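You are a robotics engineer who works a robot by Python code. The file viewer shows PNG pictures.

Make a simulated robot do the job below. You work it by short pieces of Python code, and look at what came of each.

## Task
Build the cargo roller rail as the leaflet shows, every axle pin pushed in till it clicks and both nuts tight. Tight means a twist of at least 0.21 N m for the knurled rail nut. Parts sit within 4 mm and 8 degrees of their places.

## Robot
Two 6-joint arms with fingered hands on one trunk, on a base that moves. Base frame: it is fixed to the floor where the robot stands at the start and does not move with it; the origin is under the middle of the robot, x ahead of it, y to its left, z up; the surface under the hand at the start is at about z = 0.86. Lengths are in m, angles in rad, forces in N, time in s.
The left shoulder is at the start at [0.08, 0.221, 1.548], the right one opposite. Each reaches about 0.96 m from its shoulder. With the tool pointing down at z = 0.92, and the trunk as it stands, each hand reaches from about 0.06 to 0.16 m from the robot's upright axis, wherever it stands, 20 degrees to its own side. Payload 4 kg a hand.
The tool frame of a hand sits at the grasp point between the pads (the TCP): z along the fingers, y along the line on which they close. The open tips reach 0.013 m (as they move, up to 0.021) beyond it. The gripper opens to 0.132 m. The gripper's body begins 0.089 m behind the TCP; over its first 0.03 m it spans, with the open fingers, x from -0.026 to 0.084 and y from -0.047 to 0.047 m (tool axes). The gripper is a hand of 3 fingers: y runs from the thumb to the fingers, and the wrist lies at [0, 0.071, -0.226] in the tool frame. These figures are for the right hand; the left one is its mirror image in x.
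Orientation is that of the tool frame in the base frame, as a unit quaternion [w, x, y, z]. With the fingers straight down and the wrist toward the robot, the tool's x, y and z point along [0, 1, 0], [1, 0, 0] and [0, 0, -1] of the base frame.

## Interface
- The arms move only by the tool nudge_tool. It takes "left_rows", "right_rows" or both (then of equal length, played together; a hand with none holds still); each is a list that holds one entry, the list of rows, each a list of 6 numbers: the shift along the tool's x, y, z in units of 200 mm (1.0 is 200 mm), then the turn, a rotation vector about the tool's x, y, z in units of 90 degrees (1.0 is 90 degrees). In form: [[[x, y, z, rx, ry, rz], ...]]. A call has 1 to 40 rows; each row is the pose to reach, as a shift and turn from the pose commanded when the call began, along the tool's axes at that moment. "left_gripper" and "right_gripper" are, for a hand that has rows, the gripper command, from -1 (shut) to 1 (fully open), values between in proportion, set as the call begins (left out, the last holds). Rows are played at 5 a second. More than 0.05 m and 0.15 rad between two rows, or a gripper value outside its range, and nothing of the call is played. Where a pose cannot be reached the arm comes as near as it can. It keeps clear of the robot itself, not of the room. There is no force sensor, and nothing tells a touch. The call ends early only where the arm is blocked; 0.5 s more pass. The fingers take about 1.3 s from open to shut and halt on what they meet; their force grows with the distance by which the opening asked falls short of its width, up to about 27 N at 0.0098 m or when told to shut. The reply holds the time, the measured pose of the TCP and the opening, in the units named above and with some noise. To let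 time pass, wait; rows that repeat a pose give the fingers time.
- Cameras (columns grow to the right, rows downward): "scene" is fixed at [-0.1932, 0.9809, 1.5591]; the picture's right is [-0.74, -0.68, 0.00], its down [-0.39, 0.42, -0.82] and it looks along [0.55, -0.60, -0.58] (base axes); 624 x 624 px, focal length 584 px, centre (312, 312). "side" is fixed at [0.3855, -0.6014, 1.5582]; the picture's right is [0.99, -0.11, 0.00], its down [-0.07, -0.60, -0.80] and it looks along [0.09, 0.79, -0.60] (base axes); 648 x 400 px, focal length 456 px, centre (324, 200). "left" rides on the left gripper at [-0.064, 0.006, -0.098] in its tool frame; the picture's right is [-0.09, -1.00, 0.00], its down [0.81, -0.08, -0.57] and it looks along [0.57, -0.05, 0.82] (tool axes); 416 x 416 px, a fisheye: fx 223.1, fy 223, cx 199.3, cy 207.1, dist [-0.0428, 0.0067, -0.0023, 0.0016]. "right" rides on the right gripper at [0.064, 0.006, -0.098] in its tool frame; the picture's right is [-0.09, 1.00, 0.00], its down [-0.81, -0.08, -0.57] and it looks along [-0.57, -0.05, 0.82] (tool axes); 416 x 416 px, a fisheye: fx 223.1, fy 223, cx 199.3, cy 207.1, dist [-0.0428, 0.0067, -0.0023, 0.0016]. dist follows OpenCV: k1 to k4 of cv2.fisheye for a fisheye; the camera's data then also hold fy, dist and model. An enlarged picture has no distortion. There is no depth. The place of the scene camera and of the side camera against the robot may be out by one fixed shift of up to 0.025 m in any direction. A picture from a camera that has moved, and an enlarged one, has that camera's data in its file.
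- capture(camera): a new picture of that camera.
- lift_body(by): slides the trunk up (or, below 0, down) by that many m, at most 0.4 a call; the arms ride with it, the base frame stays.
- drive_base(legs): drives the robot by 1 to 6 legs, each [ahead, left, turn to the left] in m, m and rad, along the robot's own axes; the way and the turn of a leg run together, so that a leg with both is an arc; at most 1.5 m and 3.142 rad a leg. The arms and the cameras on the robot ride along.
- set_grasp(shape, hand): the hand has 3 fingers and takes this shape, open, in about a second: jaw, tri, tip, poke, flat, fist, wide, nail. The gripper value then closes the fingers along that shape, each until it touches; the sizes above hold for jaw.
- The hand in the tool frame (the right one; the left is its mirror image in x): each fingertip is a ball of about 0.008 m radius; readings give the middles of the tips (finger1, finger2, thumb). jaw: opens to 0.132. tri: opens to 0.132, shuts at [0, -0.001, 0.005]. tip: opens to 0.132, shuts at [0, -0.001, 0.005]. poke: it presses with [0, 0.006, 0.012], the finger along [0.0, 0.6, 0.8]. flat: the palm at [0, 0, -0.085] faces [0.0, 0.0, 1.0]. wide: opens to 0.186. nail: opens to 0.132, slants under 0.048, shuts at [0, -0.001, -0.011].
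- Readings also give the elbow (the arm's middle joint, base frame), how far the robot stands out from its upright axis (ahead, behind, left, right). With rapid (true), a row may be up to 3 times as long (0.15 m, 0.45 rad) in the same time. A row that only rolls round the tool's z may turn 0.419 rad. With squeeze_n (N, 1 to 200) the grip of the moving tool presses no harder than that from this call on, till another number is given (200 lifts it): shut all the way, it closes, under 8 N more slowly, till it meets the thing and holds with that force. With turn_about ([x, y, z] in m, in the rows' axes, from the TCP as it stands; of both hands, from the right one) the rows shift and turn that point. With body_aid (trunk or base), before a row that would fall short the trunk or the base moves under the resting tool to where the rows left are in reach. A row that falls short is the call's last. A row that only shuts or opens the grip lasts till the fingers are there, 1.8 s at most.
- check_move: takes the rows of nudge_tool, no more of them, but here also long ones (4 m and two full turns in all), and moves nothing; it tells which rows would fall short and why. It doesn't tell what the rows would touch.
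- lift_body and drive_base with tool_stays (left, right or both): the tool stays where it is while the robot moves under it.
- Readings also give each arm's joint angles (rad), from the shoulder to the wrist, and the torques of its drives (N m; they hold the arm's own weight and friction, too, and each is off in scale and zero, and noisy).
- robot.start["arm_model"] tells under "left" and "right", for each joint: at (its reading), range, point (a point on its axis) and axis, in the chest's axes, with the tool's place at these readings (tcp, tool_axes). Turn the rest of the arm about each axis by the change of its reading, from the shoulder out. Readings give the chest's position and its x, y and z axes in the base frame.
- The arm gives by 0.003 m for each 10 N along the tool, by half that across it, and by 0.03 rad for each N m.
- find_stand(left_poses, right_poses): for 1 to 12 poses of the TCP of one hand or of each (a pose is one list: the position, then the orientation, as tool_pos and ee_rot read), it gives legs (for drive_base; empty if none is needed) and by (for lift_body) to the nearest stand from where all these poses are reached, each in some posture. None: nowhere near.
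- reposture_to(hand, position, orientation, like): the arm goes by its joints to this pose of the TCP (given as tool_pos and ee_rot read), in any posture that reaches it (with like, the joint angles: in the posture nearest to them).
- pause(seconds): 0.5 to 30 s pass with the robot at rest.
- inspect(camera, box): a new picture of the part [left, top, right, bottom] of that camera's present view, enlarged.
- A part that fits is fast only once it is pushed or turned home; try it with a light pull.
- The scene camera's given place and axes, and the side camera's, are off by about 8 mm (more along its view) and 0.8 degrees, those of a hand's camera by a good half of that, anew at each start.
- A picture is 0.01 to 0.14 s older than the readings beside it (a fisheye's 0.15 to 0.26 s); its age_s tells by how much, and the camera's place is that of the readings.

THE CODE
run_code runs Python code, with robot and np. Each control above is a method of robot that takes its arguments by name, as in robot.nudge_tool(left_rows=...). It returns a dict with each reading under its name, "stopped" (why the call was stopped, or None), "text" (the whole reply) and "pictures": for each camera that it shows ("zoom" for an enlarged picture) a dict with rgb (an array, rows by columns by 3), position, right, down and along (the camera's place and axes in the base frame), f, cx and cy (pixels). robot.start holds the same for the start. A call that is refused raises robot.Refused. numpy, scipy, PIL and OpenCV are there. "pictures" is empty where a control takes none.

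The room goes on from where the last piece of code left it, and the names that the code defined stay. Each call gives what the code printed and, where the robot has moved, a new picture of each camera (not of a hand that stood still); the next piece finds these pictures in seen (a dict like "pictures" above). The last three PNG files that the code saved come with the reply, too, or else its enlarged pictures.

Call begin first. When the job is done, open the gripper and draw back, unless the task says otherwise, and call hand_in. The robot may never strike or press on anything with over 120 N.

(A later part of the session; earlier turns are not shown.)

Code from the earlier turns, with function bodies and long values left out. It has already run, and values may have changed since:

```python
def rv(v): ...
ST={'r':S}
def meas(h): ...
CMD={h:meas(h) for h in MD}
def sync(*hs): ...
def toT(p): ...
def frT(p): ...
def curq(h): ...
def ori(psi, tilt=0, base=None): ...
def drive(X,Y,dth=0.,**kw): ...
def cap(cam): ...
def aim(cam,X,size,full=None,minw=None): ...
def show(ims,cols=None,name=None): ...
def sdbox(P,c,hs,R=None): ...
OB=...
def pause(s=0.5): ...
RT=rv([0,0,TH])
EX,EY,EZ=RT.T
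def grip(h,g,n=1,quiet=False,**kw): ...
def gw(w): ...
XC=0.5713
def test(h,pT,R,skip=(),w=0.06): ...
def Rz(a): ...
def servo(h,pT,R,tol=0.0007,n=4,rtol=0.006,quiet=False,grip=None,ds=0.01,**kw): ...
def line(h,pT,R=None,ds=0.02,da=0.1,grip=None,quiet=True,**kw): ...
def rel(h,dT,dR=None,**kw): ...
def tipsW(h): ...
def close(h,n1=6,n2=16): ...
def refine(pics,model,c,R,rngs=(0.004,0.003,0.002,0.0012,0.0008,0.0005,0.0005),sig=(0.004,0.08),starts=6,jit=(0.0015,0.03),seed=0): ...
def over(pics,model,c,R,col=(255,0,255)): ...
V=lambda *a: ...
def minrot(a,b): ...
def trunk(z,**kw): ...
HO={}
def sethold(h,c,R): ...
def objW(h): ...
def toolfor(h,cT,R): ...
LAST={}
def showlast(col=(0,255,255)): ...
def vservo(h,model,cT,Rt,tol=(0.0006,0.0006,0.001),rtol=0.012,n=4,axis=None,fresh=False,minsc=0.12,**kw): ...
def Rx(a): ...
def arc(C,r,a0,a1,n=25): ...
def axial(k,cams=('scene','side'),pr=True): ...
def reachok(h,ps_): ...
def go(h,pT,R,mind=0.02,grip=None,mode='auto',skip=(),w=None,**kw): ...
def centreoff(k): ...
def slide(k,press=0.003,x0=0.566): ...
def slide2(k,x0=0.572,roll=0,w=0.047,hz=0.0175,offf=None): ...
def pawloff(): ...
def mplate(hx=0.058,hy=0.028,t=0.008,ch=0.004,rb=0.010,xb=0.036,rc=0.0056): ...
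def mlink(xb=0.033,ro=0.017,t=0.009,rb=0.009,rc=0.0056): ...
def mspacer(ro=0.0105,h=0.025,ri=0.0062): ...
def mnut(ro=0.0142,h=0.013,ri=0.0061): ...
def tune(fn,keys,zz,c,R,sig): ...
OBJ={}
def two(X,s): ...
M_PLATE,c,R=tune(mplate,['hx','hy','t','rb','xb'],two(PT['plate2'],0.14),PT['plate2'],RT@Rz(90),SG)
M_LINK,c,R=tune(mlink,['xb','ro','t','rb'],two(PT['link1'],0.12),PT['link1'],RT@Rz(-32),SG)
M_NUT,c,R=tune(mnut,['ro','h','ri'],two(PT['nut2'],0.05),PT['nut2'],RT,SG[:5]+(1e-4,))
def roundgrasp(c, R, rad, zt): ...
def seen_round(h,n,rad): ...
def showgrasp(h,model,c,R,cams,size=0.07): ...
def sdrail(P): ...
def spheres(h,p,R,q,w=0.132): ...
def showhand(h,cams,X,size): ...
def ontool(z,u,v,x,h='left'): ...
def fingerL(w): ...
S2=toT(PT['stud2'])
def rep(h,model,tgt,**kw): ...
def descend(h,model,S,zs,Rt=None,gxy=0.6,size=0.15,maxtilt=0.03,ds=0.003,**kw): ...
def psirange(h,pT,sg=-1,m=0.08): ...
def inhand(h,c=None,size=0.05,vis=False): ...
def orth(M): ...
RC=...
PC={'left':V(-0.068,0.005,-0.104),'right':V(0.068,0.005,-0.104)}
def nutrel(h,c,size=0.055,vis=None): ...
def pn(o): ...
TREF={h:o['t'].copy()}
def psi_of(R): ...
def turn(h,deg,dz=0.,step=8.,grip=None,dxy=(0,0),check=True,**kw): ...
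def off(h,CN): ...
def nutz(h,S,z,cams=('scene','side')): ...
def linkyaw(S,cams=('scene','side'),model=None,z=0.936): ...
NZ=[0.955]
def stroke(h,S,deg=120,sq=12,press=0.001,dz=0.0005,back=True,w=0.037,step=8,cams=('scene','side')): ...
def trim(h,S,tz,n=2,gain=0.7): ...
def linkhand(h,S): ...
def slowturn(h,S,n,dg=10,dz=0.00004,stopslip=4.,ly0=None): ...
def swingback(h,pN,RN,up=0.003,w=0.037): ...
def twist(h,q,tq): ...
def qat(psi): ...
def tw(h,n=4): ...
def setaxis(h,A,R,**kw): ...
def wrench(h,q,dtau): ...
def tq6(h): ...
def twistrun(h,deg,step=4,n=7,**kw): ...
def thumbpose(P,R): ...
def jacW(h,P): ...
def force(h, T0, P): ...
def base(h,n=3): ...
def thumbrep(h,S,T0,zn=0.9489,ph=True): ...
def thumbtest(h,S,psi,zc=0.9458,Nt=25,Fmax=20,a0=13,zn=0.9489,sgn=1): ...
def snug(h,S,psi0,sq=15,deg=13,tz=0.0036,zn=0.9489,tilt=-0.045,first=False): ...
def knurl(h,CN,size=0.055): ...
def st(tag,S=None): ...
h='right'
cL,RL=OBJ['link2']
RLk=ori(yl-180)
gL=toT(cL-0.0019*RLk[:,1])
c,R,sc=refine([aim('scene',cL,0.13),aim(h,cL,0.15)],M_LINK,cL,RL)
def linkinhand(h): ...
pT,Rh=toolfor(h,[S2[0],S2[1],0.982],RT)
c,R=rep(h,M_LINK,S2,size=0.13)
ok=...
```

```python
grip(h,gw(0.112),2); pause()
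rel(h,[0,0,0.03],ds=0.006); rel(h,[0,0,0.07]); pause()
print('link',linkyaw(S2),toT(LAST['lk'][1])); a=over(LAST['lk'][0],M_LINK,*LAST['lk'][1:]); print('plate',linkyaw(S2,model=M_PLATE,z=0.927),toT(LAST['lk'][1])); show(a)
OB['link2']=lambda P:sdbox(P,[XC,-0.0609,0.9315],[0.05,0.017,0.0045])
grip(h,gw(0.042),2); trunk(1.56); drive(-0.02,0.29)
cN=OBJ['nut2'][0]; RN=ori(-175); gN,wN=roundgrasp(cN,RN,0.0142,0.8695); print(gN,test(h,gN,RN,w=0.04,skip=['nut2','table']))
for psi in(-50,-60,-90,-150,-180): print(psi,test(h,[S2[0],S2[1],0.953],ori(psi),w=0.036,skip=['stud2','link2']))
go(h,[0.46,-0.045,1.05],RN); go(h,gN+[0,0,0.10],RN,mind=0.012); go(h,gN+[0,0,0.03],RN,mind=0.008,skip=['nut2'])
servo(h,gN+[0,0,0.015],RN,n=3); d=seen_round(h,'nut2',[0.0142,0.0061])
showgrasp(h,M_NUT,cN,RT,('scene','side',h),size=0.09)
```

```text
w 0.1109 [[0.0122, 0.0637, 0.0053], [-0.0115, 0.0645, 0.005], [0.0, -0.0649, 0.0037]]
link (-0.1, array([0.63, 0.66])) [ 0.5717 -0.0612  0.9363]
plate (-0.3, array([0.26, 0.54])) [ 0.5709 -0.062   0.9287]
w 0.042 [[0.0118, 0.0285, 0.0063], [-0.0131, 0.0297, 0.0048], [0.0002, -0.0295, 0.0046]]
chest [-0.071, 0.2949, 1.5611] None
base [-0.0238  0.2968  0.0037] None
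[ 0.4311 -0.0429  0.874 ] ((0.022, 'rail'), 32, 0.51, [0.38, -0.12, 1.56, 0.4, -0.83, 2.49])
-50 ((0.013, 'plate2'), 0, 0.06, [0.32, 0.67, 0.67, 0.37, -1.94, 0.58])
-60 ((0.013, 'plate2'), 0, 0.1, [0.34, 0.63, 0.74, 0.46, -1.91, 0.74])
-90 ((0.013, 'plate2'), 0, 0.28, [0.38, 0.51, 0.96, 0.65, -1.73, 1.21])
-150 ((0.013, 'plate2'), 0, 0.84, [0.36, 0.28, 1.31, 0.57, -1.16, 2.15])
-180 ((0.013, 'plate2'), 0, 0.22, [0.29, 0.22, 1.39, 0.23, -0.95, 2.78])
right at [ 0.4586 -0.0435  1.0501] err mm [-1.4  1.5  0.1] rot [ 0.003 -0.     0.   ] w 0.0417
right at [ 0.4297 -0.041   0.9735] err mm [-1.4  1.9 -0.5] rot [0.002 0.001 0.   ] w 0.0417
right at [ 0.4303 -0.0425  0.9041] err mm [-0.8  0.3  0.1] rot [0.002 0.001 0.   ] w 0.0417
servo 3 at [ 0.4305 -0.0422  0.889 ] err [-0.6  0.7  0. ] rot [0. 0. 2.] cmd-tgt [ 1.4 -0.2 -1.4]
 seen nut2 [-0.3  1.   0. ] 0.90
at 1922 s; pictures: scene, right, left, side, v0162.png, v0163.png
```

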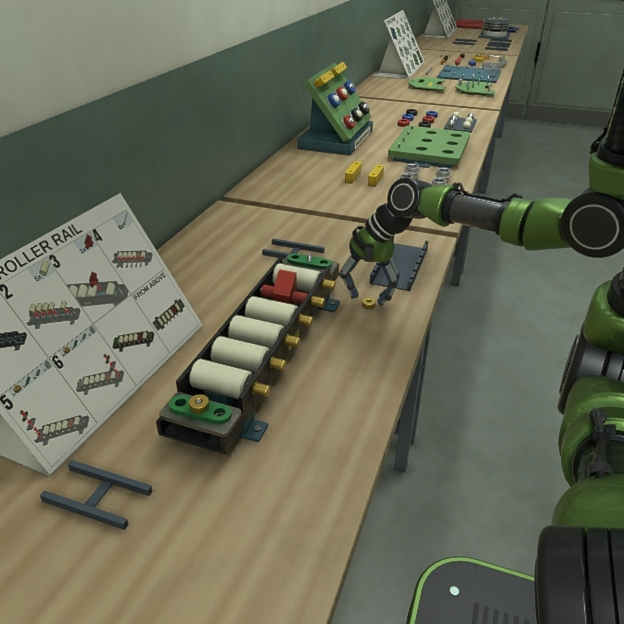

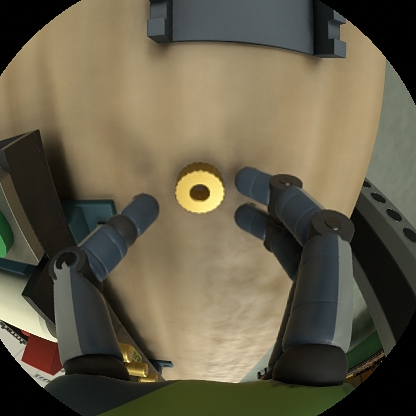

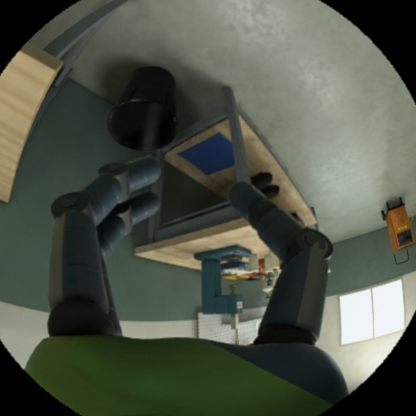

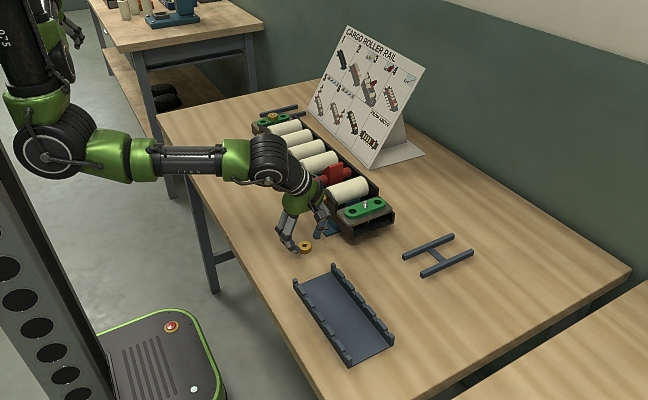

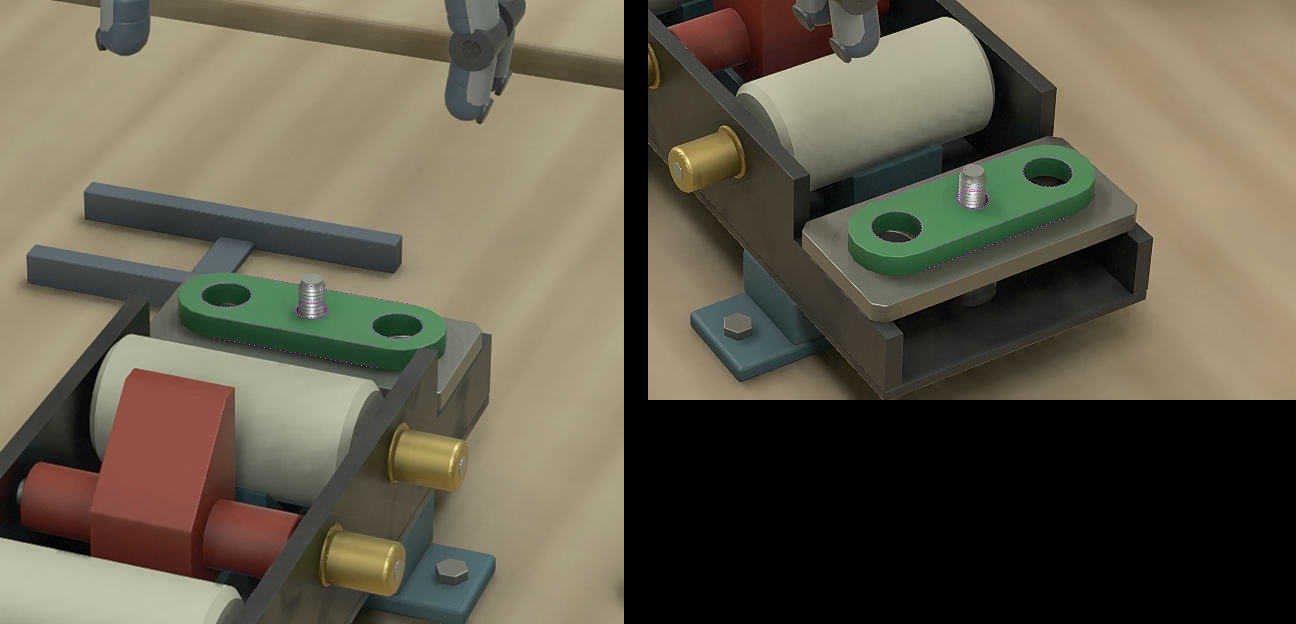

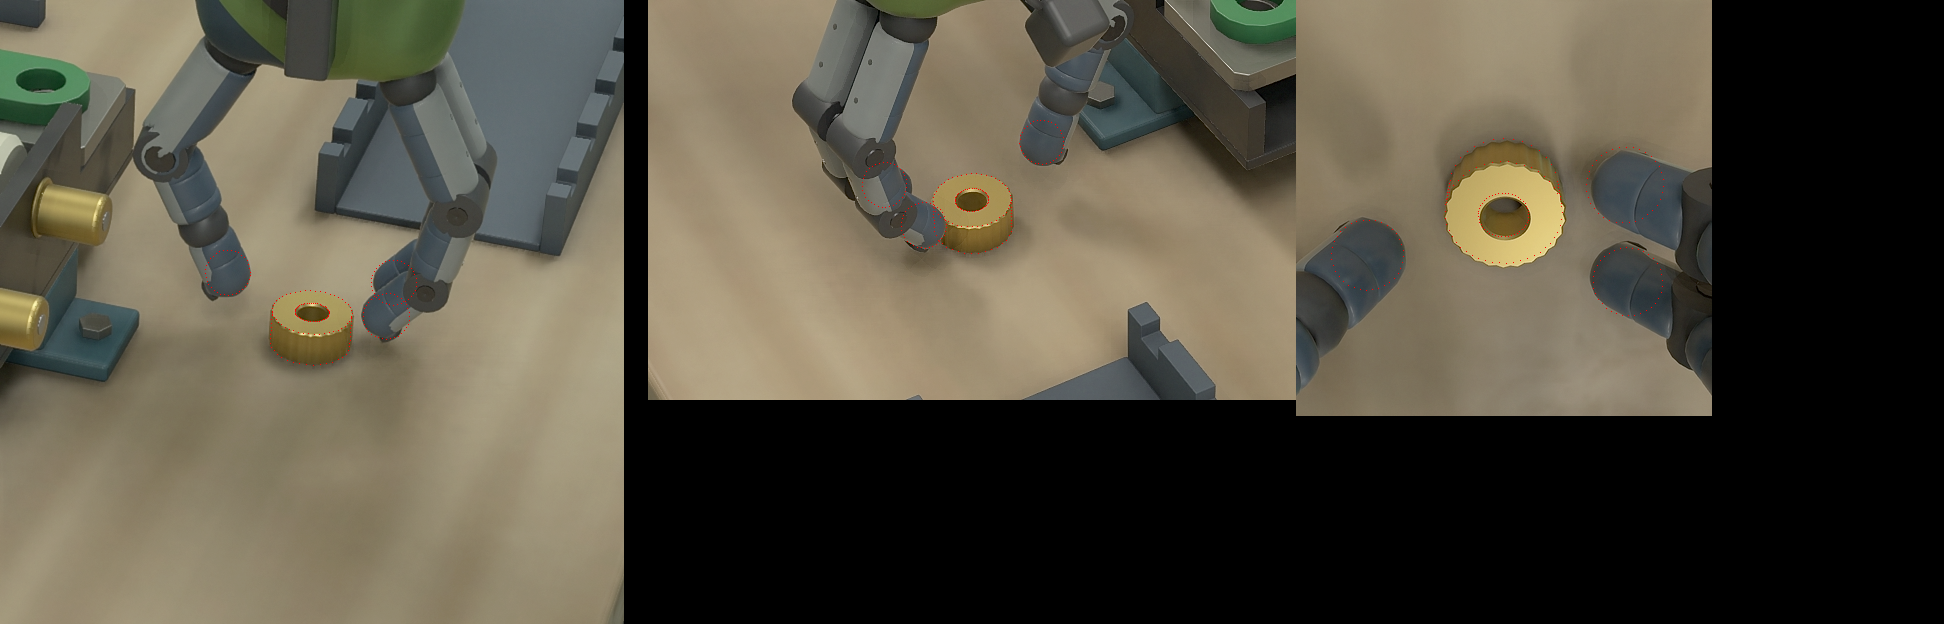

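```python
grip(h,gw(0.036),2)
rel(h,[0,0,-0.011],ds=0.004); servo(h,gN+[0,0.0003,0.002],RN,tol=0.0007,n=2)
for i in range(3):
    rel(h,[0,0,-0.0012],ds=0.002); pause(); print(toT(CMD[h][0]),toT(meas(h)[0]),tipsW(h)[:,2],pn(nutrel(h,cN)))
    if CMD[h][0][2]<0.8735 and meas(h)[0][2]-CMD[h][0][2]>0.0012: break
close(h,5,11); pause(); o=nutrel(h,cN); print(toT(meas(h)[0]),tipsW(h)[:,2],pn(o)); TTOUCH=o['t'].copy()
sethold(h,cN,RT); OB.pop('nut2')
rel(h,[0,0,0.012],ds=0.004); c,R=rep(h,M_NUT,toT(cN),size=0.07); print(HO[h][0]*1000,ST['r'][h+'_fingertips'],pn(nutrel(h,c)))
pause(4); c,R=rep(h,M_NUT,toT(cN),size=0.07); o=nutrel(h,c); print(HO[h][0]*1000,pn(o)); TREF[h]=o['t'].copy(); showlast()
```

```text
w 0.0362 [[0.0118, 0.0253, 0.0049], [-0.0113, 0.026, 0.0047], [-0.0006, -0.0266, 0.0039]]
servo 0 at [ 0.4311 -0.0428  0.876 ] err [-0.  -0.2  0. ] rot [0. 0. 2.] cmd-tgt [ 1.4 -0.5  0.6]
[ 0.4325 -0.0431  0.8754] [ 0.4289 -0.0425  0.8756] [0.8702 0.8709 0.8717] t [ 0.3 -1.1 -5.7] sc 0.88 k 24 phase world 12.8 tool 7.9 psi -175.1
[ 0.4325 -0.0431  0.8742] [ 0.4288 -0.0427  0.8751] [0.8697 0.8704 0.8712] t [ 0.2 -1.2 -6.2] sc 0.87 k 24 phase world 12.8 tool 7.9 psi -175.1
[ 0.4325 -0.0431  0.873 ] [ 0.431  -0.0426  0.8739] [0.8685 0.8692 0.87  ] t [ 0.2 -0.4 -6.8] sc 0.87 k 24 phase world 12.8 tool 7.9 psi -175.1
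w 0.023 [[0.0117, 0.0203, 0.0055], [-0.0123, 0.0187, 0.0045], [0.0, -0.0209, 0.0045]]
w 0.0239 [[0.0126, 0.0188, 0.0051], [-0.0124, 0.0186, 0.0049], [-0.0002, -0.0194, 0.0032]]
[ 0.4307 -0.0424  0.8736] [0.8685 0.8687 0.8704] t [ 0.3 -0.4 -7.6] sc 0.82 k 24 phase world 0.1 tool 10.3 psi -175.1
obj [ -0.6  -0.8 885.5] tilt [-11. -13.] yaw -0.0 shift [-0.3  0.1 -0.4] [0.48 0.46] tcp-cmd [-2.1 -0.2  2. ]
[0.4419 2.0143 1.5292] [[0.0126, 0.0188, 0.0051], [-0.0124, 0.0186, 0.0049], [-0.0002, -0.0194, 0.0032]] t [ 0.3 -0.4 -7.5] sc 0.80 k 24 phase world 0.2 tool 10.3 psi -175.1
obj [ -0.1  -0.8 885.4] tilt [ -3. -15.] yaw 0.0 shift [ 0.4  0.1 -0.1] [0.48 0.46] tcp-cmd [-2.  -0.3  2. ]
[0.3686 1.6398 1.6426] t [ 0.3 -0.7 -7.4] sc 0.82 k 24 phase world 0.1 tool 10.2 psi -175.1
at 1936 s; pictures: scene, right, side, v0164.png
```

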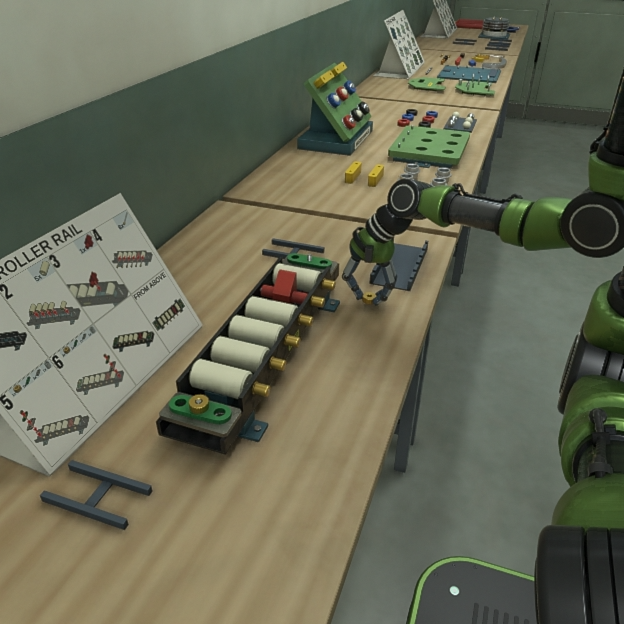

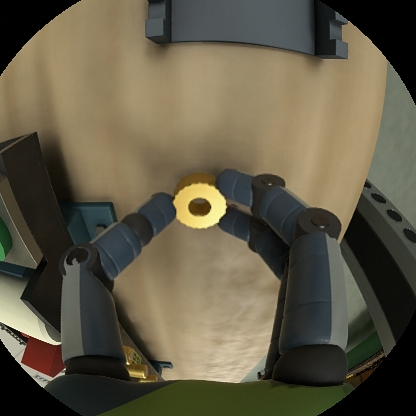

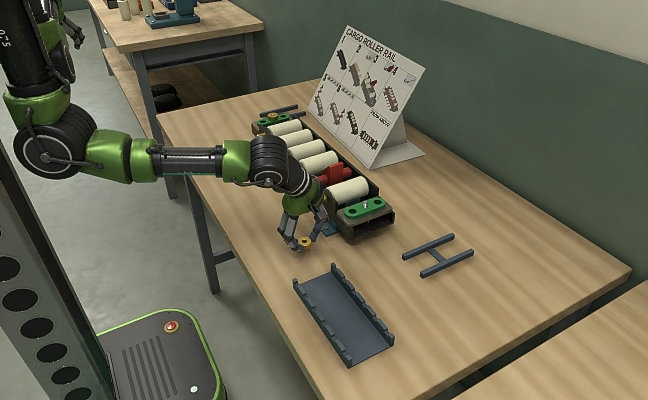

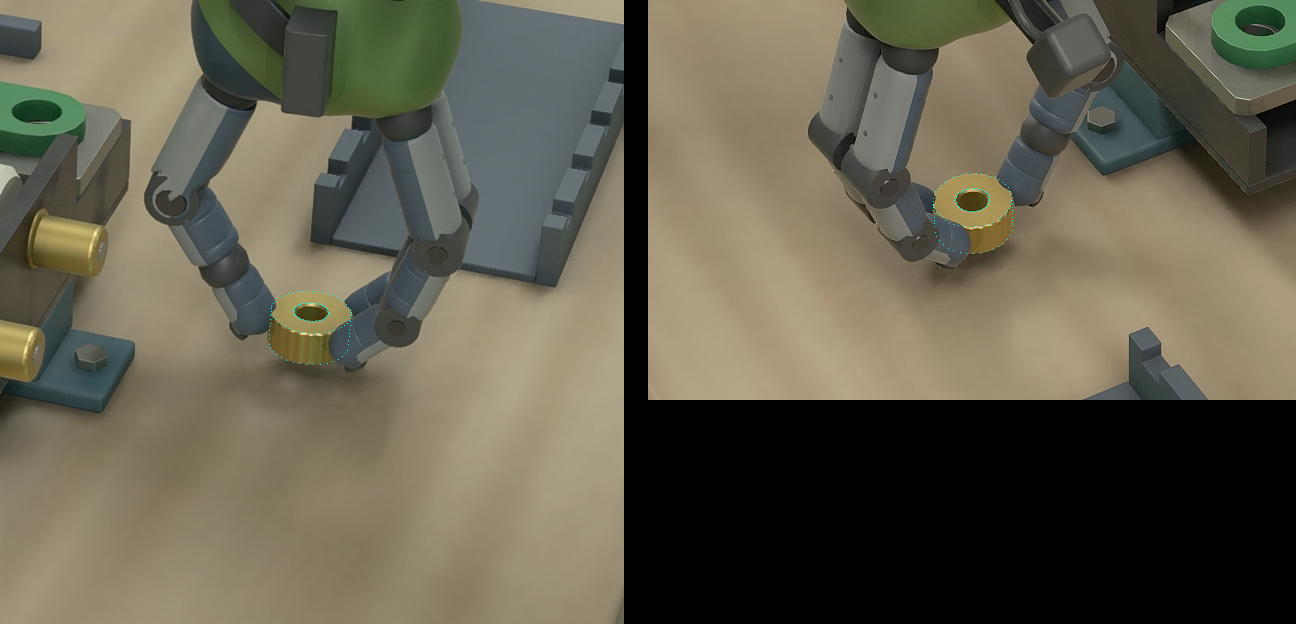

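```python
PC['right']=PC['right']+V(-0.0015,0.0047,0.0105); TREF['right']=V(-0.0012,0.0041,0.003)
rel(h,[-0.003,0,0.04],ds=0.01); go(h,[0.44,-0.045,1.0],RN,mind=0.012)
Rn=objW(h)[1]; Rt=Rz(10)@minrot(Rn[:,2],EZ)@Rn
pT,Rh=toolfor(h,[S2[0],S2[1],1.0],Rt); go(h,pT,Rh)
pT,Rh=toolfor(h,[S2[0],S2[1],0.975],Rt); go(h,pT,Rh,mind=0.008)
c,R=rep(h,M_NUT,S2,size=0.07)
ok=vservo(h,M_NUT,[S2[0],S2[1],0.9495+0.01325+0.002],RT,tol=(0.0006,0.0006,0.0012),rtol=0.015,size=0.07,n=4,axis=2)
print(ok,HO[h][0]*1000,pn(nutrel(h,LAST['c']))); showlast()
```

```text
right at [ 0.4379 -0.0467  0.9996] err mm [-2.1 -1.7 -0.4] rot [-0.    -0.     0.002] w 0.0235
right at [ 0.5705 -0.0596  1.0024] err mm [-2.2  0.5  0.8] rot [ 0.002 -0.004 -0.003] w 0.0235
right at [ 0.5725 -0.0596  0.9755] err mm [-0.3  0.5 -1.1] rot [ 0.002 -0.004 -0.003] w 0.0235
obj [ -0.6   0.2 974.4] tilt [-10.  -5.] yaw 9.8 shift [-0.1 -0.5  0.7] [0.4  0.37] tcp-cmd [-0.5  0.7 -1.2]
  1 err [-0.1 -0.1  0.8] rot [ 3. -5.  0.] shift [-0.5  1.2 -1.4] [0.42 0.37]
True [-0.5258  2.0268  2.3507] t [-0.8  4.   2.6] sc 0.76 k 24 phase world 10.1 tool 10.2 psi -165.1
at 1942 s; pictures: scene, right, side, v0165.png
```

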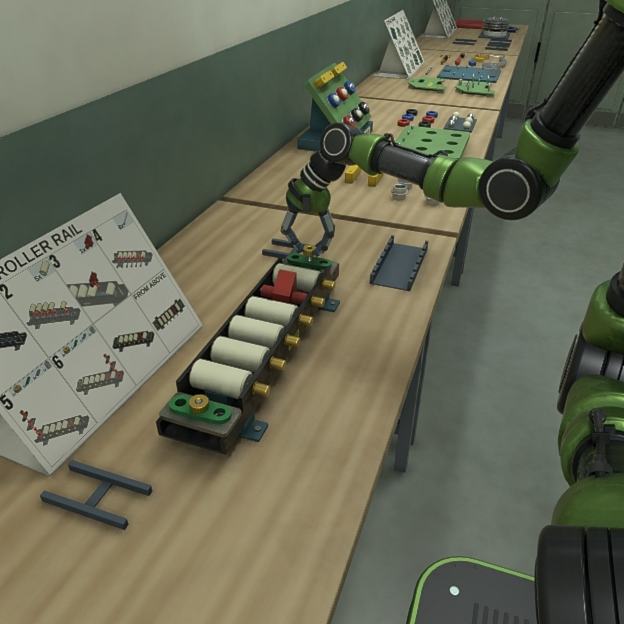

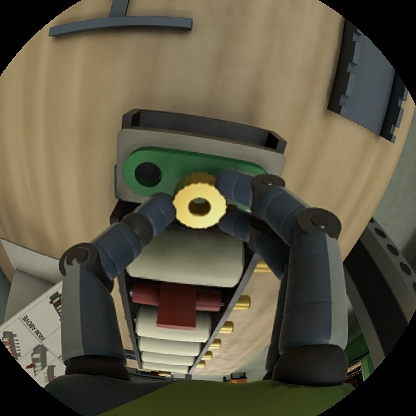

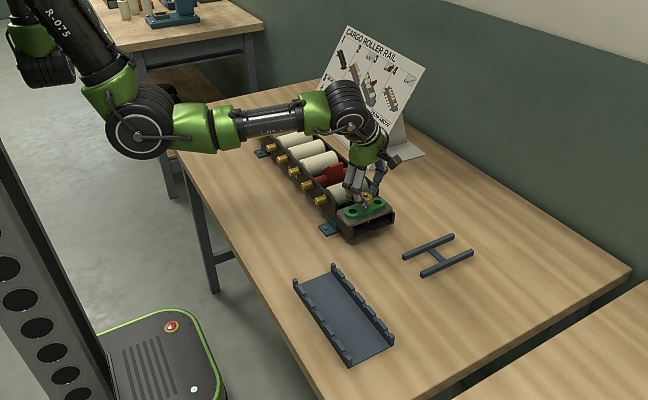

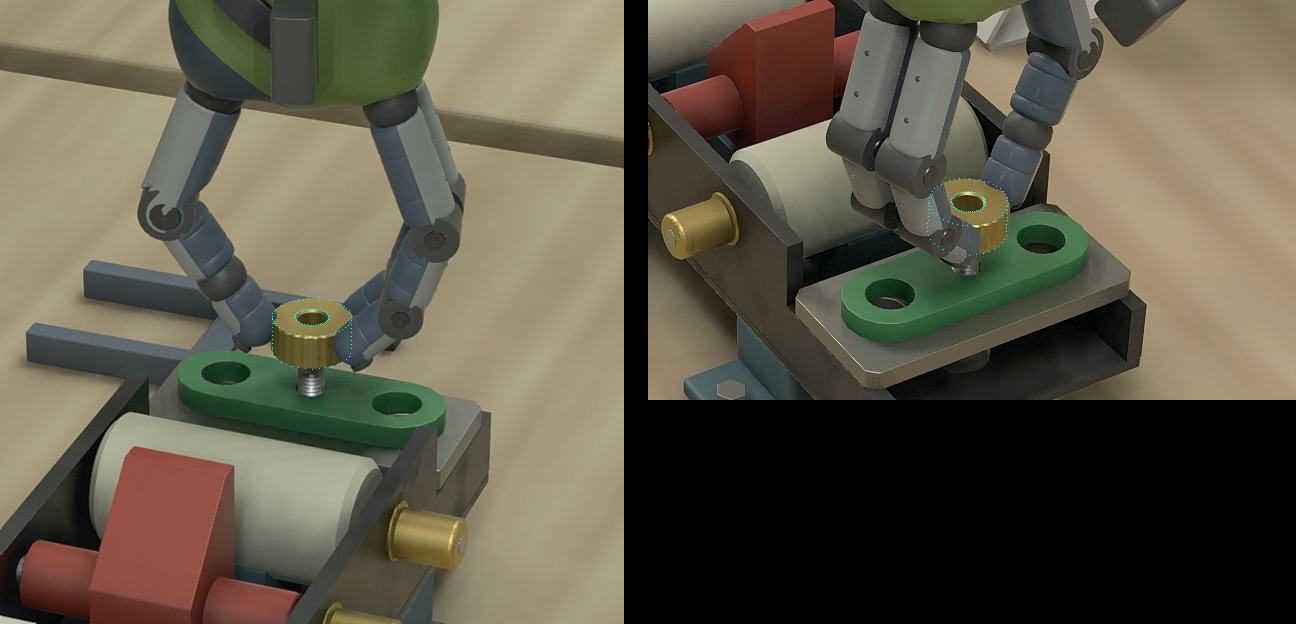

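```python
z0=LAST['c'][2]; zc0=CMD[h][0][2]
for dz in (0.003,0.003,0.002,0.0015,0.001,0.001,0.001,0.001):
    e=(toT(LAST['c'])[:2]-S2[:2])*0.4
    rel(h,[-e[0],-e[1],-dz],ds=0.002); c,R=rep(h,M_NUT,S2,size=0.07); lag=(c[2]-z0)-(CMD[h][0][2]-zc0); print('   lag %.1f'%(lag*1000))
    if lag>0.0014 and (c[2]<0.9562 or lag>0.0025): break
assert c[2]<0.9562
NZ[0]=c[2]; CN=frT([S2[0],S2[1],NZ[0]]); print(pn(nutrel(h,CN)))
turn(h,-180-psi_of(CMD[h][1]),step=5); c,R=rep(h,M_NUT,S2,size=0.07); print(pn(nutrel(h,CN))); showlast()
grip(h,gw(0.037),2,quiet=True); pause(); tab=[]
for dg in (0,30,30,30,30):
    if dg: turn(h,dg); pause()
    tab.append((psi_of(CMD[h][1]),off(h,CN)))
```

```text
obj [ -0.   -0.4 962.7] tilt [-7.  1.] yaw 9.8 shift [0.4 0.6 0.8] [0.44 0.4 ] tcp-cmd [-0.5 -1.6  0.3]
   lag 0.1
obj [ -0.3   0.6 959.9] tilt [-11.   8.] yaw 9.8 shift [ 0.1 -1.6  0.7] [0.47 0.4 ] tcp-cmd [-1.   1.  -0.2]
   lag 0.3
obj [  0.8  -0.2 957.6] tilt [-10.   1.] yaw 9.8 shift [ 0.   1.4 -0.9] [0.44 0.39] tcp-cmd [ 0.  -1.   0.5]
   lag 0.1
obj [ -0.3   0.1 956.9] tilt [-9.  4.] yaw 9.9 shift [ 0.7 -1.8  0.2] [0.45 0.43] tcp-cmd [-1.5  1.   1. ]
   lag 0.8
obj [  0.1  -0.  955.5] tilt [-10.  -1.] yaw 9.9 shift [-0.5  1.3 -0.8] [0.45 0.41] tcp-cmd [-0.7 -0.4  1.5]
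   lag 0.5
obj [  0.1  -0.  955.5] tilt [-11.  -1.] yaw 9.9 shift [-0.   0.   0.3] [0.45 0.41] tcp-cmd [-0.7 -0.4  2.2]
   lag 1.5
t [-1.   3.7  2.8] sc 0.74 k 24 phase world 10.0 tool 10.3 psi -165.2
obj [  0.1  -0.  955.5] tilt [-8.  0.] yaw -5.0 shift [ 0.1  0.2 -0.3] [0.43 0.49] tcp-cmd [-0.9 -0.3  2.5]
t [-1.   3.4  2.9] sc 0.73 k 24 phase world 11.4 tool 11.5 psi 180.0
t [-1.3  3.2  2.6] sc 0.82 k 24 phase world 11.7 tool 11.7 psi 180.0 | nut-hand [0.9 0.1 0.4]
t [0.1 3.4 2.3] sc 0.82 k 24 phase world 11.5 tool 11.4 psi -150.0 | nut-hand [ 1.3 -0.8  0.7]
t [-0.8  3.6  2.8] sc 0.69 k 24 phase world 11.5 tool 11.6 psi -120.1 | nut-hand [0.6 0.2 0.2]
t [-1.2  4.4  4.5] sc 0.42 k 23 phase world 11.4 tool 11.3 psi -90.0 | nut-hand [ 0.  -0.4 -1.4]
t [0.2 6.2 2.8] sc 0.79 k 24 phase world 11.5 tool 11.5 psi -60.0 | nut-hand [ 2.3 -1.1  0.3]
at 1960 s; pictures: scene, right, side, v0166.png
```

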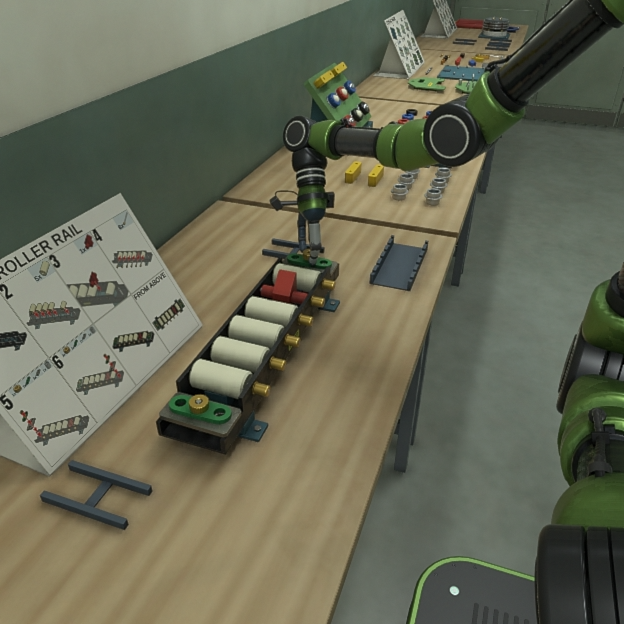

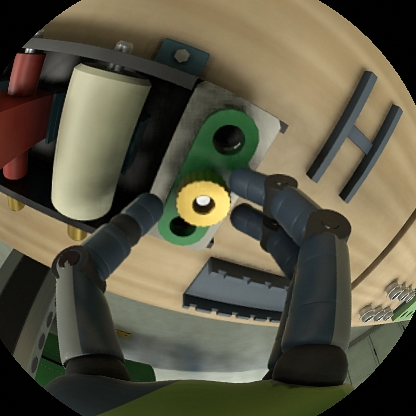

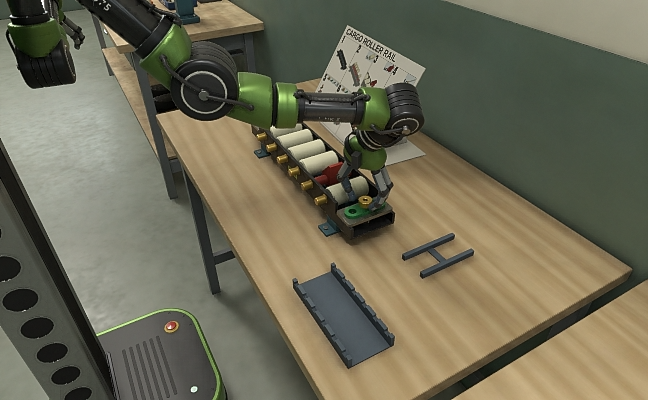

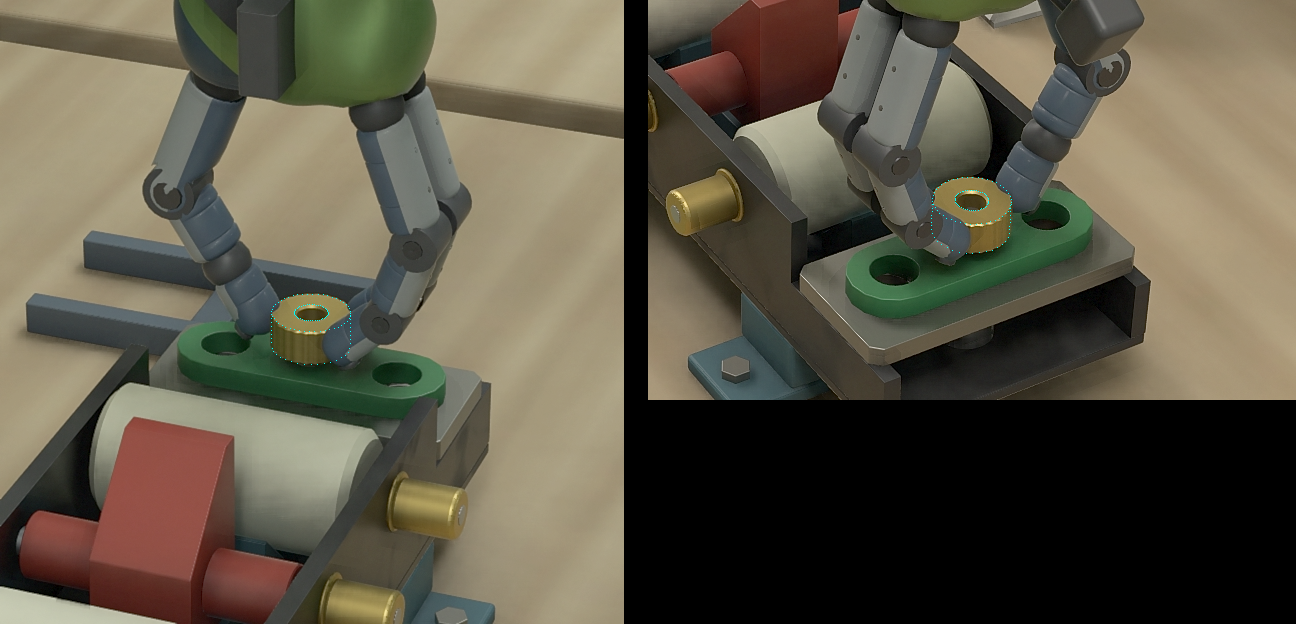

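```python
SEAT=0.9493
def stroke2(h,S,dxy=(-0.0012,0.001),press=0.0,sq=11):
    tz=max(0.0015,0.0047-(NZ[0]-0.0005-SEAT)+0.0005); trim(h,S,tz,n=2); C0=(toT(CMD[h][0]),CMD[h][1].copy()); CN=frT([S[0],S[1],NZ[0]])
    grip(h,-1,quiet=True,squeeze_n=8); grip(h,-1,2,quiet=True,squeeze_n=sq)
    if press: rel(h,[0,0,-press],check=False)
    pause(); a=nutrel(h,CN); turn(h,-120,-0.0004,dxy=dxy); pause(); b=nutrel(h,CN)
    c,R,sc=nutz(h,S,NZ[0]-0.0005); NZ[0]=c[2]
    print('nut z %.1f'%(c[2]*1000),sc,'slip %.1f'%((b['pht']-a['pht']+3)%15-3),'t',(a['t']*1000).round(1),(b['t']*1000).round(1),'tips z',tipsW(h)[:,2].round(4),end=' ')
    grip(h,gw(0.037),2,quiet=True); rel(h,[0,0,0.0025],check=False); turn(h,120,step=8.4,dxy=(-dxy[0],-dxy[1])); line(h,*C0,check=False); pause(); l=linkhand(h,S); print('link',l); return l
for i in range(7):
    l=stroke2(h,S2,press=0.001 if i<2 else 0)
    if abs(l[0])>2: break
showlast()
```

```text
trim 1 [0.7 0.1 0.6] tips [0.9524 0.9511 0.952 ]
nut z 955.0 [0.51 0.51] slip 2.5 t [-0.6  4.7  0.4] [-1.   3.9  1.4] tips z [0.9492 0.9488 0.9505] link (0.2, 0.56)
  trim 1 [ 0.4  0.6 -0.3] tips [0.9489 0.9488 0.9493]
nut z 954.5 [0.48 0.5 ] slip 1.7 t [-0.7  3.6  1.3] [-0.5  3.3  0.4] tips z [0.9474 0.9474 0.9481] link (0.0, 0.52)
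  trim 1 [-0.5 -0.1  0.6] tips [0.9506 0.949  0.9502]
nut z 954.1 [0.48 0.49] slip 1.3 t [-1.6  4.1  1. ] [-1.2  4.4  0.5] tips z [0.9485 0.9488 0.9496] link (0.0, 0.49)
  trim 1 [0.1 0.3 0.1] tips [0.9493 0.9484 0.9475]
nut z 953.5 [0.41 0.46] slip 0.8 t [-1.4  4.3  1.5] [-0.8  4.5  1.8] tips z [0.9503 0.9496 0.952 ] link (0.1, 0.48)
  trim 2 [-0.6  0.2 -0.5] tips [0.9499 0.9491 0.9501]
nut z 953.0 [0.41 0.47] slip 0.7 t [-1.6  3.7  2.1] [-1.6  3.4  2. ] tips z [0.9476 0.9481 0.9495] link (-0.0, 0.47)
  trim 2 [ 0.4  0.7 -0.4] tips [0.9499 0.9496 0.9501]
nut z 952.5 [0.39 0.43] slip 0.0 t [-0.6  3.7  2.5] [-0.6  3.9  2.5] tips z [0.9493 0.9491 0.9504] link (0.0, 0.47)
  trim 0 [0.1 0.6 0.1] tips [0.9505 0.9489 0.9504]
nut z 952.0 [0.36 0.43] slip 0.2 t [-1.   3.8  2.3] [-1.3  4.9  2.8] tips z [0.9481 0.9466 0.9488] link (-0.0, 0.55)
at 2070 s; pictures: scene, right, side, v0167.png
```

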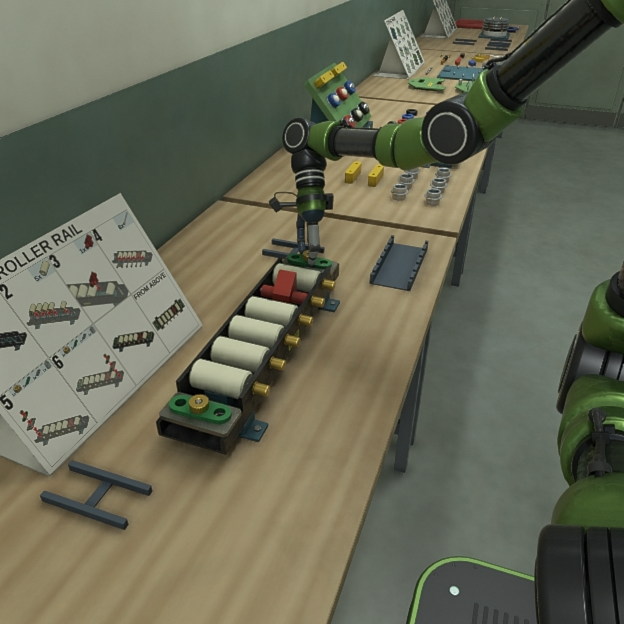

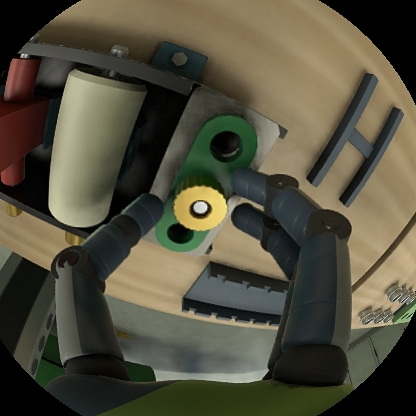

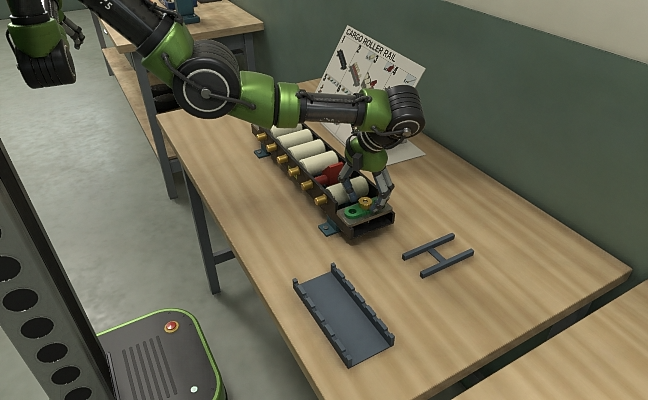

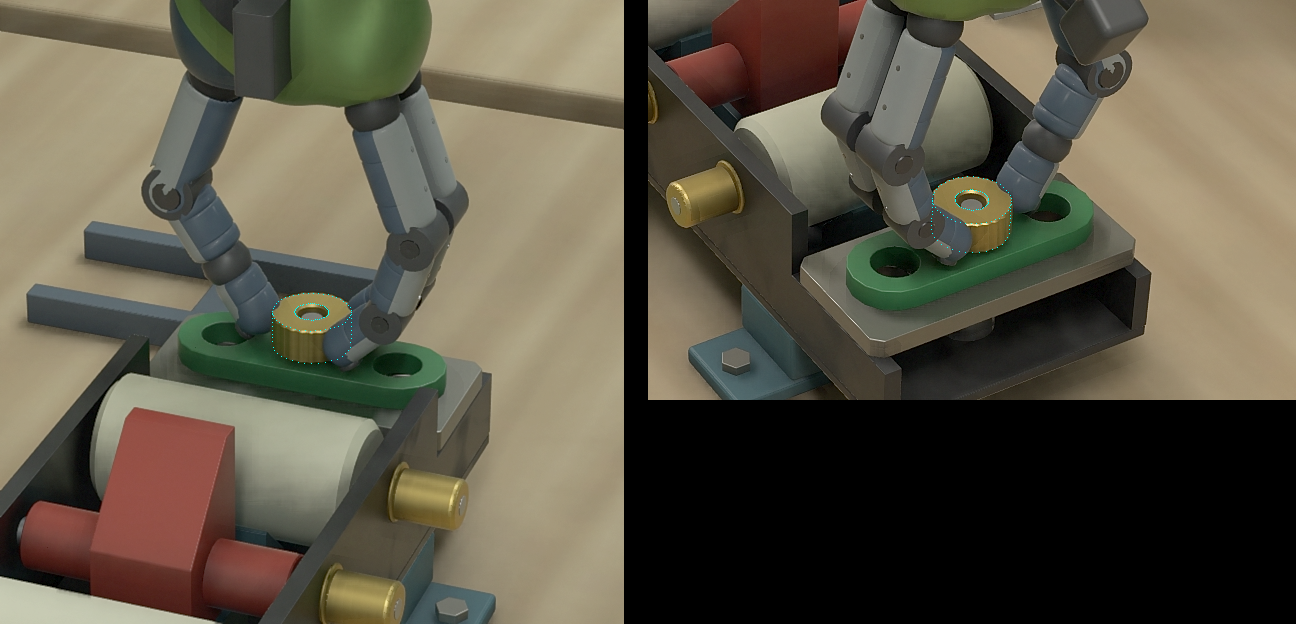

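```python
SEAT=0.9495
for i in range(4):
    l=stroke2(h,S2)
    if abs(l[0])>2: break
showlast()
```

```text
trim 1 [ 0.1  0.1 -0.1] tips [0.9498 0.9493 0.9506]
nut z 951.6 [0.35 0.43] slip 0.9 t [-1.2  3.8  3.3] [-1.6  3.4  3.8] tips z [0.9482 0.9488 0.9507] link (0.1, 0.52)
  trim 0 [-0.7  0.4  0. ] tips [0.9485 0.9491 0.9493]
nut z 951.1 [0.34 0.41] slip 0.3 t [-1.6  3.7  3.2] [-2.   3.9  3.7] tips z [0.9476 0.9485 0.9486] link (0.1, 0.51)
  trim 2 [-0.   0.3 -0.9] tips [0.9493 0.9491 0.9493]
nut z 950.6 [0.33 0.41] slip -0.2 t [-1.4  3.9  5. ] [-1.2  4.5  5.1] tips z [0.9493 0.9486 0.9495] link (-0.1, 0.52)
  trim 1 [ 0.4  0.2 -0.2] tips [0.9485 0.9481 0.9489]
nut z 950.0 [0.35 0.42] slip -0.0 t [-0.8  4.2  4.8] [-1.1  4.1  5.1] tips z [0.9485 0.9494 0.9502] link (0.0, 0.52)
at 2132 s; pictures: scene, side, v0168.png
```

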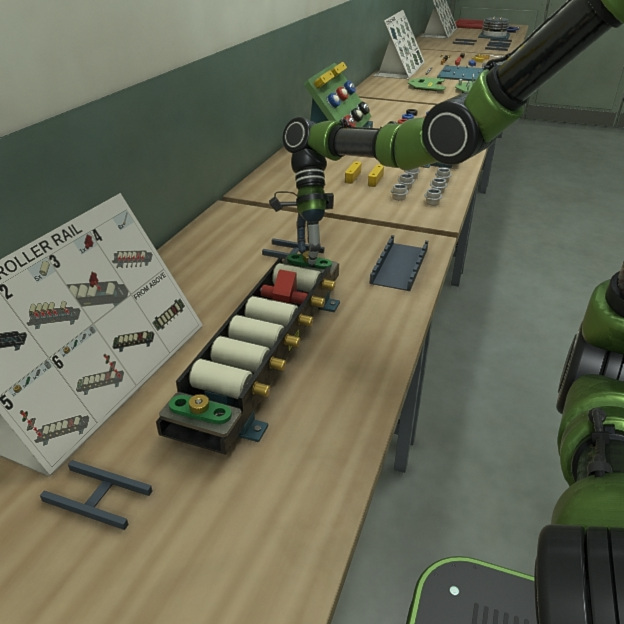

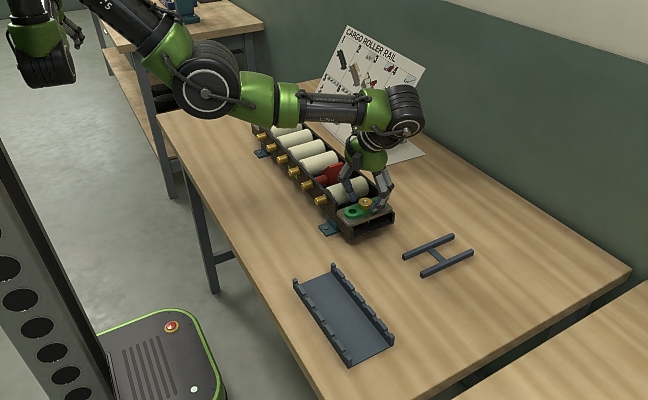

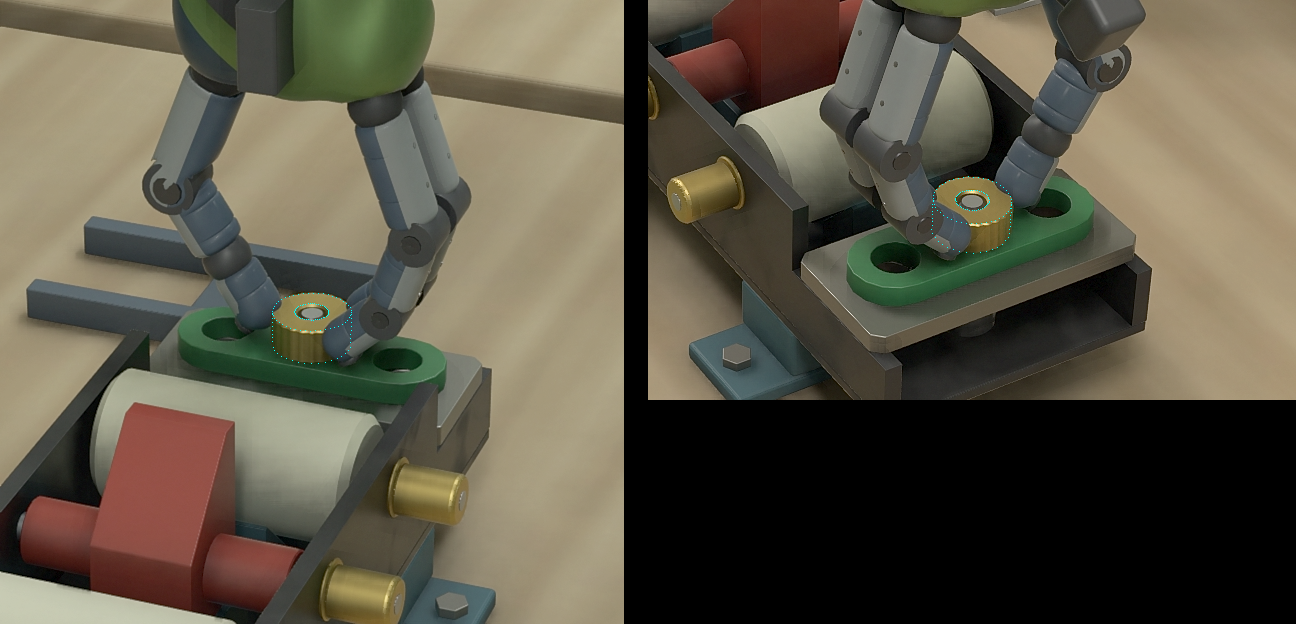

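```python
def track(h,S,n,dg,dz=0.,dxy=(0,0),stopslip=4.,step=5):
    CN=frT([S[0],S[1],NZ[0]]); a=nutrel(h,CN); l0=linkhand(h,S)[0]; tot=0
    for i in range(n):
        turn(h,-dg,-dz,step=step,dxy=dxy,check=False); t_=twist(h,curq(h),ST['r'][h+'_joint torques']); b=nutrel(h,CN); d=(a['ph']-b['ph']+(15-dg)/2)%15-(15-dg)/2; tot+=d; l=linkhand(h,S); tp=np.array(ST['r'][h+'_fingertips'])
        print('psi %.0f nut %.1f (sum %.1f) ph %.1f k%d'%(b['psi'],d,tot,b['ph'],b['k']),'t',(b['t']*1000).round(1),'link',l,'tw %.2f'%t_,'z',(tipsW(h)[:,2]*1000).round(1),'y',(tp[:,1]*1000).round(1)); a=b
        if dg-d>stopslip or (abs(l[0]-l0)>2.2 and l[1]>0.3) or tp[:2,1].mean()-tp[2,1]<0.033: return False
    return True
A=CMD[h][0]+CMD[h][1]@V(0,0.0022,0.0022); setaxis(h,A+[0,0,0.001],ori(-60)@rv([-0.03,0,0]),check=False)
trim(h,S2,0.0046,n=3); C2=(toT(CMD[h][0]),CMD[h][1].copy())
grip(h,-1,quiet=True,squeeze_n=8); grip(h,-1,2,quiet=True,squeeze_n=12); pause()
ok=track(h,S2,12,10,dz=0.00003,dxy=(-0.0001,0.00008)); print(ok); show([LAST['hz'][0],LAST['lh'][0]])
```

```text
trim 1 [-0.3 -0.6 -0.1] tips [0.9484 0.9482 0.9479]
psi -70 nut 9.6 (sum 9.6) ph 10.4 k24 t [-1.5  4.5  4.4] link (-0.7, 0.57) tw 0.24 z [948.3 948.5 947.5] y [ 19.7  19.  -19.9]
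psi -80 nut 9.7 (sum 19.3) ph 0.8 k24 t [-1.8  4.2  5. ] link (-0.0, 0.61) tw 0.09 z [948.2 948.5 947.5] y [ 19.7  19.  -19.9]
psi -90 nut 9.9 (sum 29.3) ph 5.8 k23 t [-2.1  3.8  5.8] link (-0.9, 0.62) tw 0.17 z [948.3 947.8 947.4] y [ 18.3  18.2 -19.9]
psi -100 nut 10.2 (sum 39.4) ph 10.6 k24 t [-2.1  3.7  5.6] link (-0.7, 0.58) tw 0.16 z [948.3 947.8 947.5] y [ 18.3  18.2 -19.9]
psi -110 nut 9.8 (sum 49.2) ph 0.9 k24 t [-1.8  3.8  5.9] link (-1.0, 0.46) tw 0.21 z [949.6 949.1 949. ] y [ 18.3  18.2 -19.9]
psi -120 nut 10.4 (sum 59.6) ph 5.5 k24 t [-1.7  3.7  5.6] link (-0.8, 0.48) tw 0.07 z [949.7 949.2 948.9] y [ 18.3  18.2 -19.9]
psi -130 nut 10.1 (sum 69.7) ph 10.4 k24 t [-1.5  3.8  5.3] link (-1.3, 0.43) tw 0.21 z [947.9 947.4 947.1] y [ 18.3  18.2 -19.9]
psi -140 nut 10.0 (sum 79.7) ph 0.4 k24 t [-1.6  3.7  5.8] link (-0.9, 0.44) tw 0.34 z [948.  947.5 947.2] y [ 18.3  18.2 -19.9]
psi -150 nut 9.9 (sum 89.6) ph 5.4 k24 t [-1.4  3.7  5.5] link (-0.4, 0.39) tw 0.24 z [948.  947.4 947. ] y [ 18.3  18.2 -19.9]
psi -160 nut 10.1 (sum 99.7) ph 10.4 k24 t [-1.4  3.6  5.4] link (-0.6, 0.4) tw 0.29 z [947.8 947.4 946.9] y [ 18.3  18.2 -19.9]
psi -170 nut 9.7 (sum 109.4) ph 0.7 k24 t [-1.6  3.4  5.6] link (-0.3, 0.38) tw 0.37 z [949.1 948.5 949.2] y [ 18.3  18.2 -19.8]
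psi 180 nut 9.9 (sum 119.3) ph 5.8 k24 t [-1.6  3.4  5.8] link (-0.7, 0.32) tw 0.44 z [949.1 948.6 949.4] y [ 18.3  18.2 -19.8]
True
at 2149 s; pictures: scene, right, side, v0169.png
```

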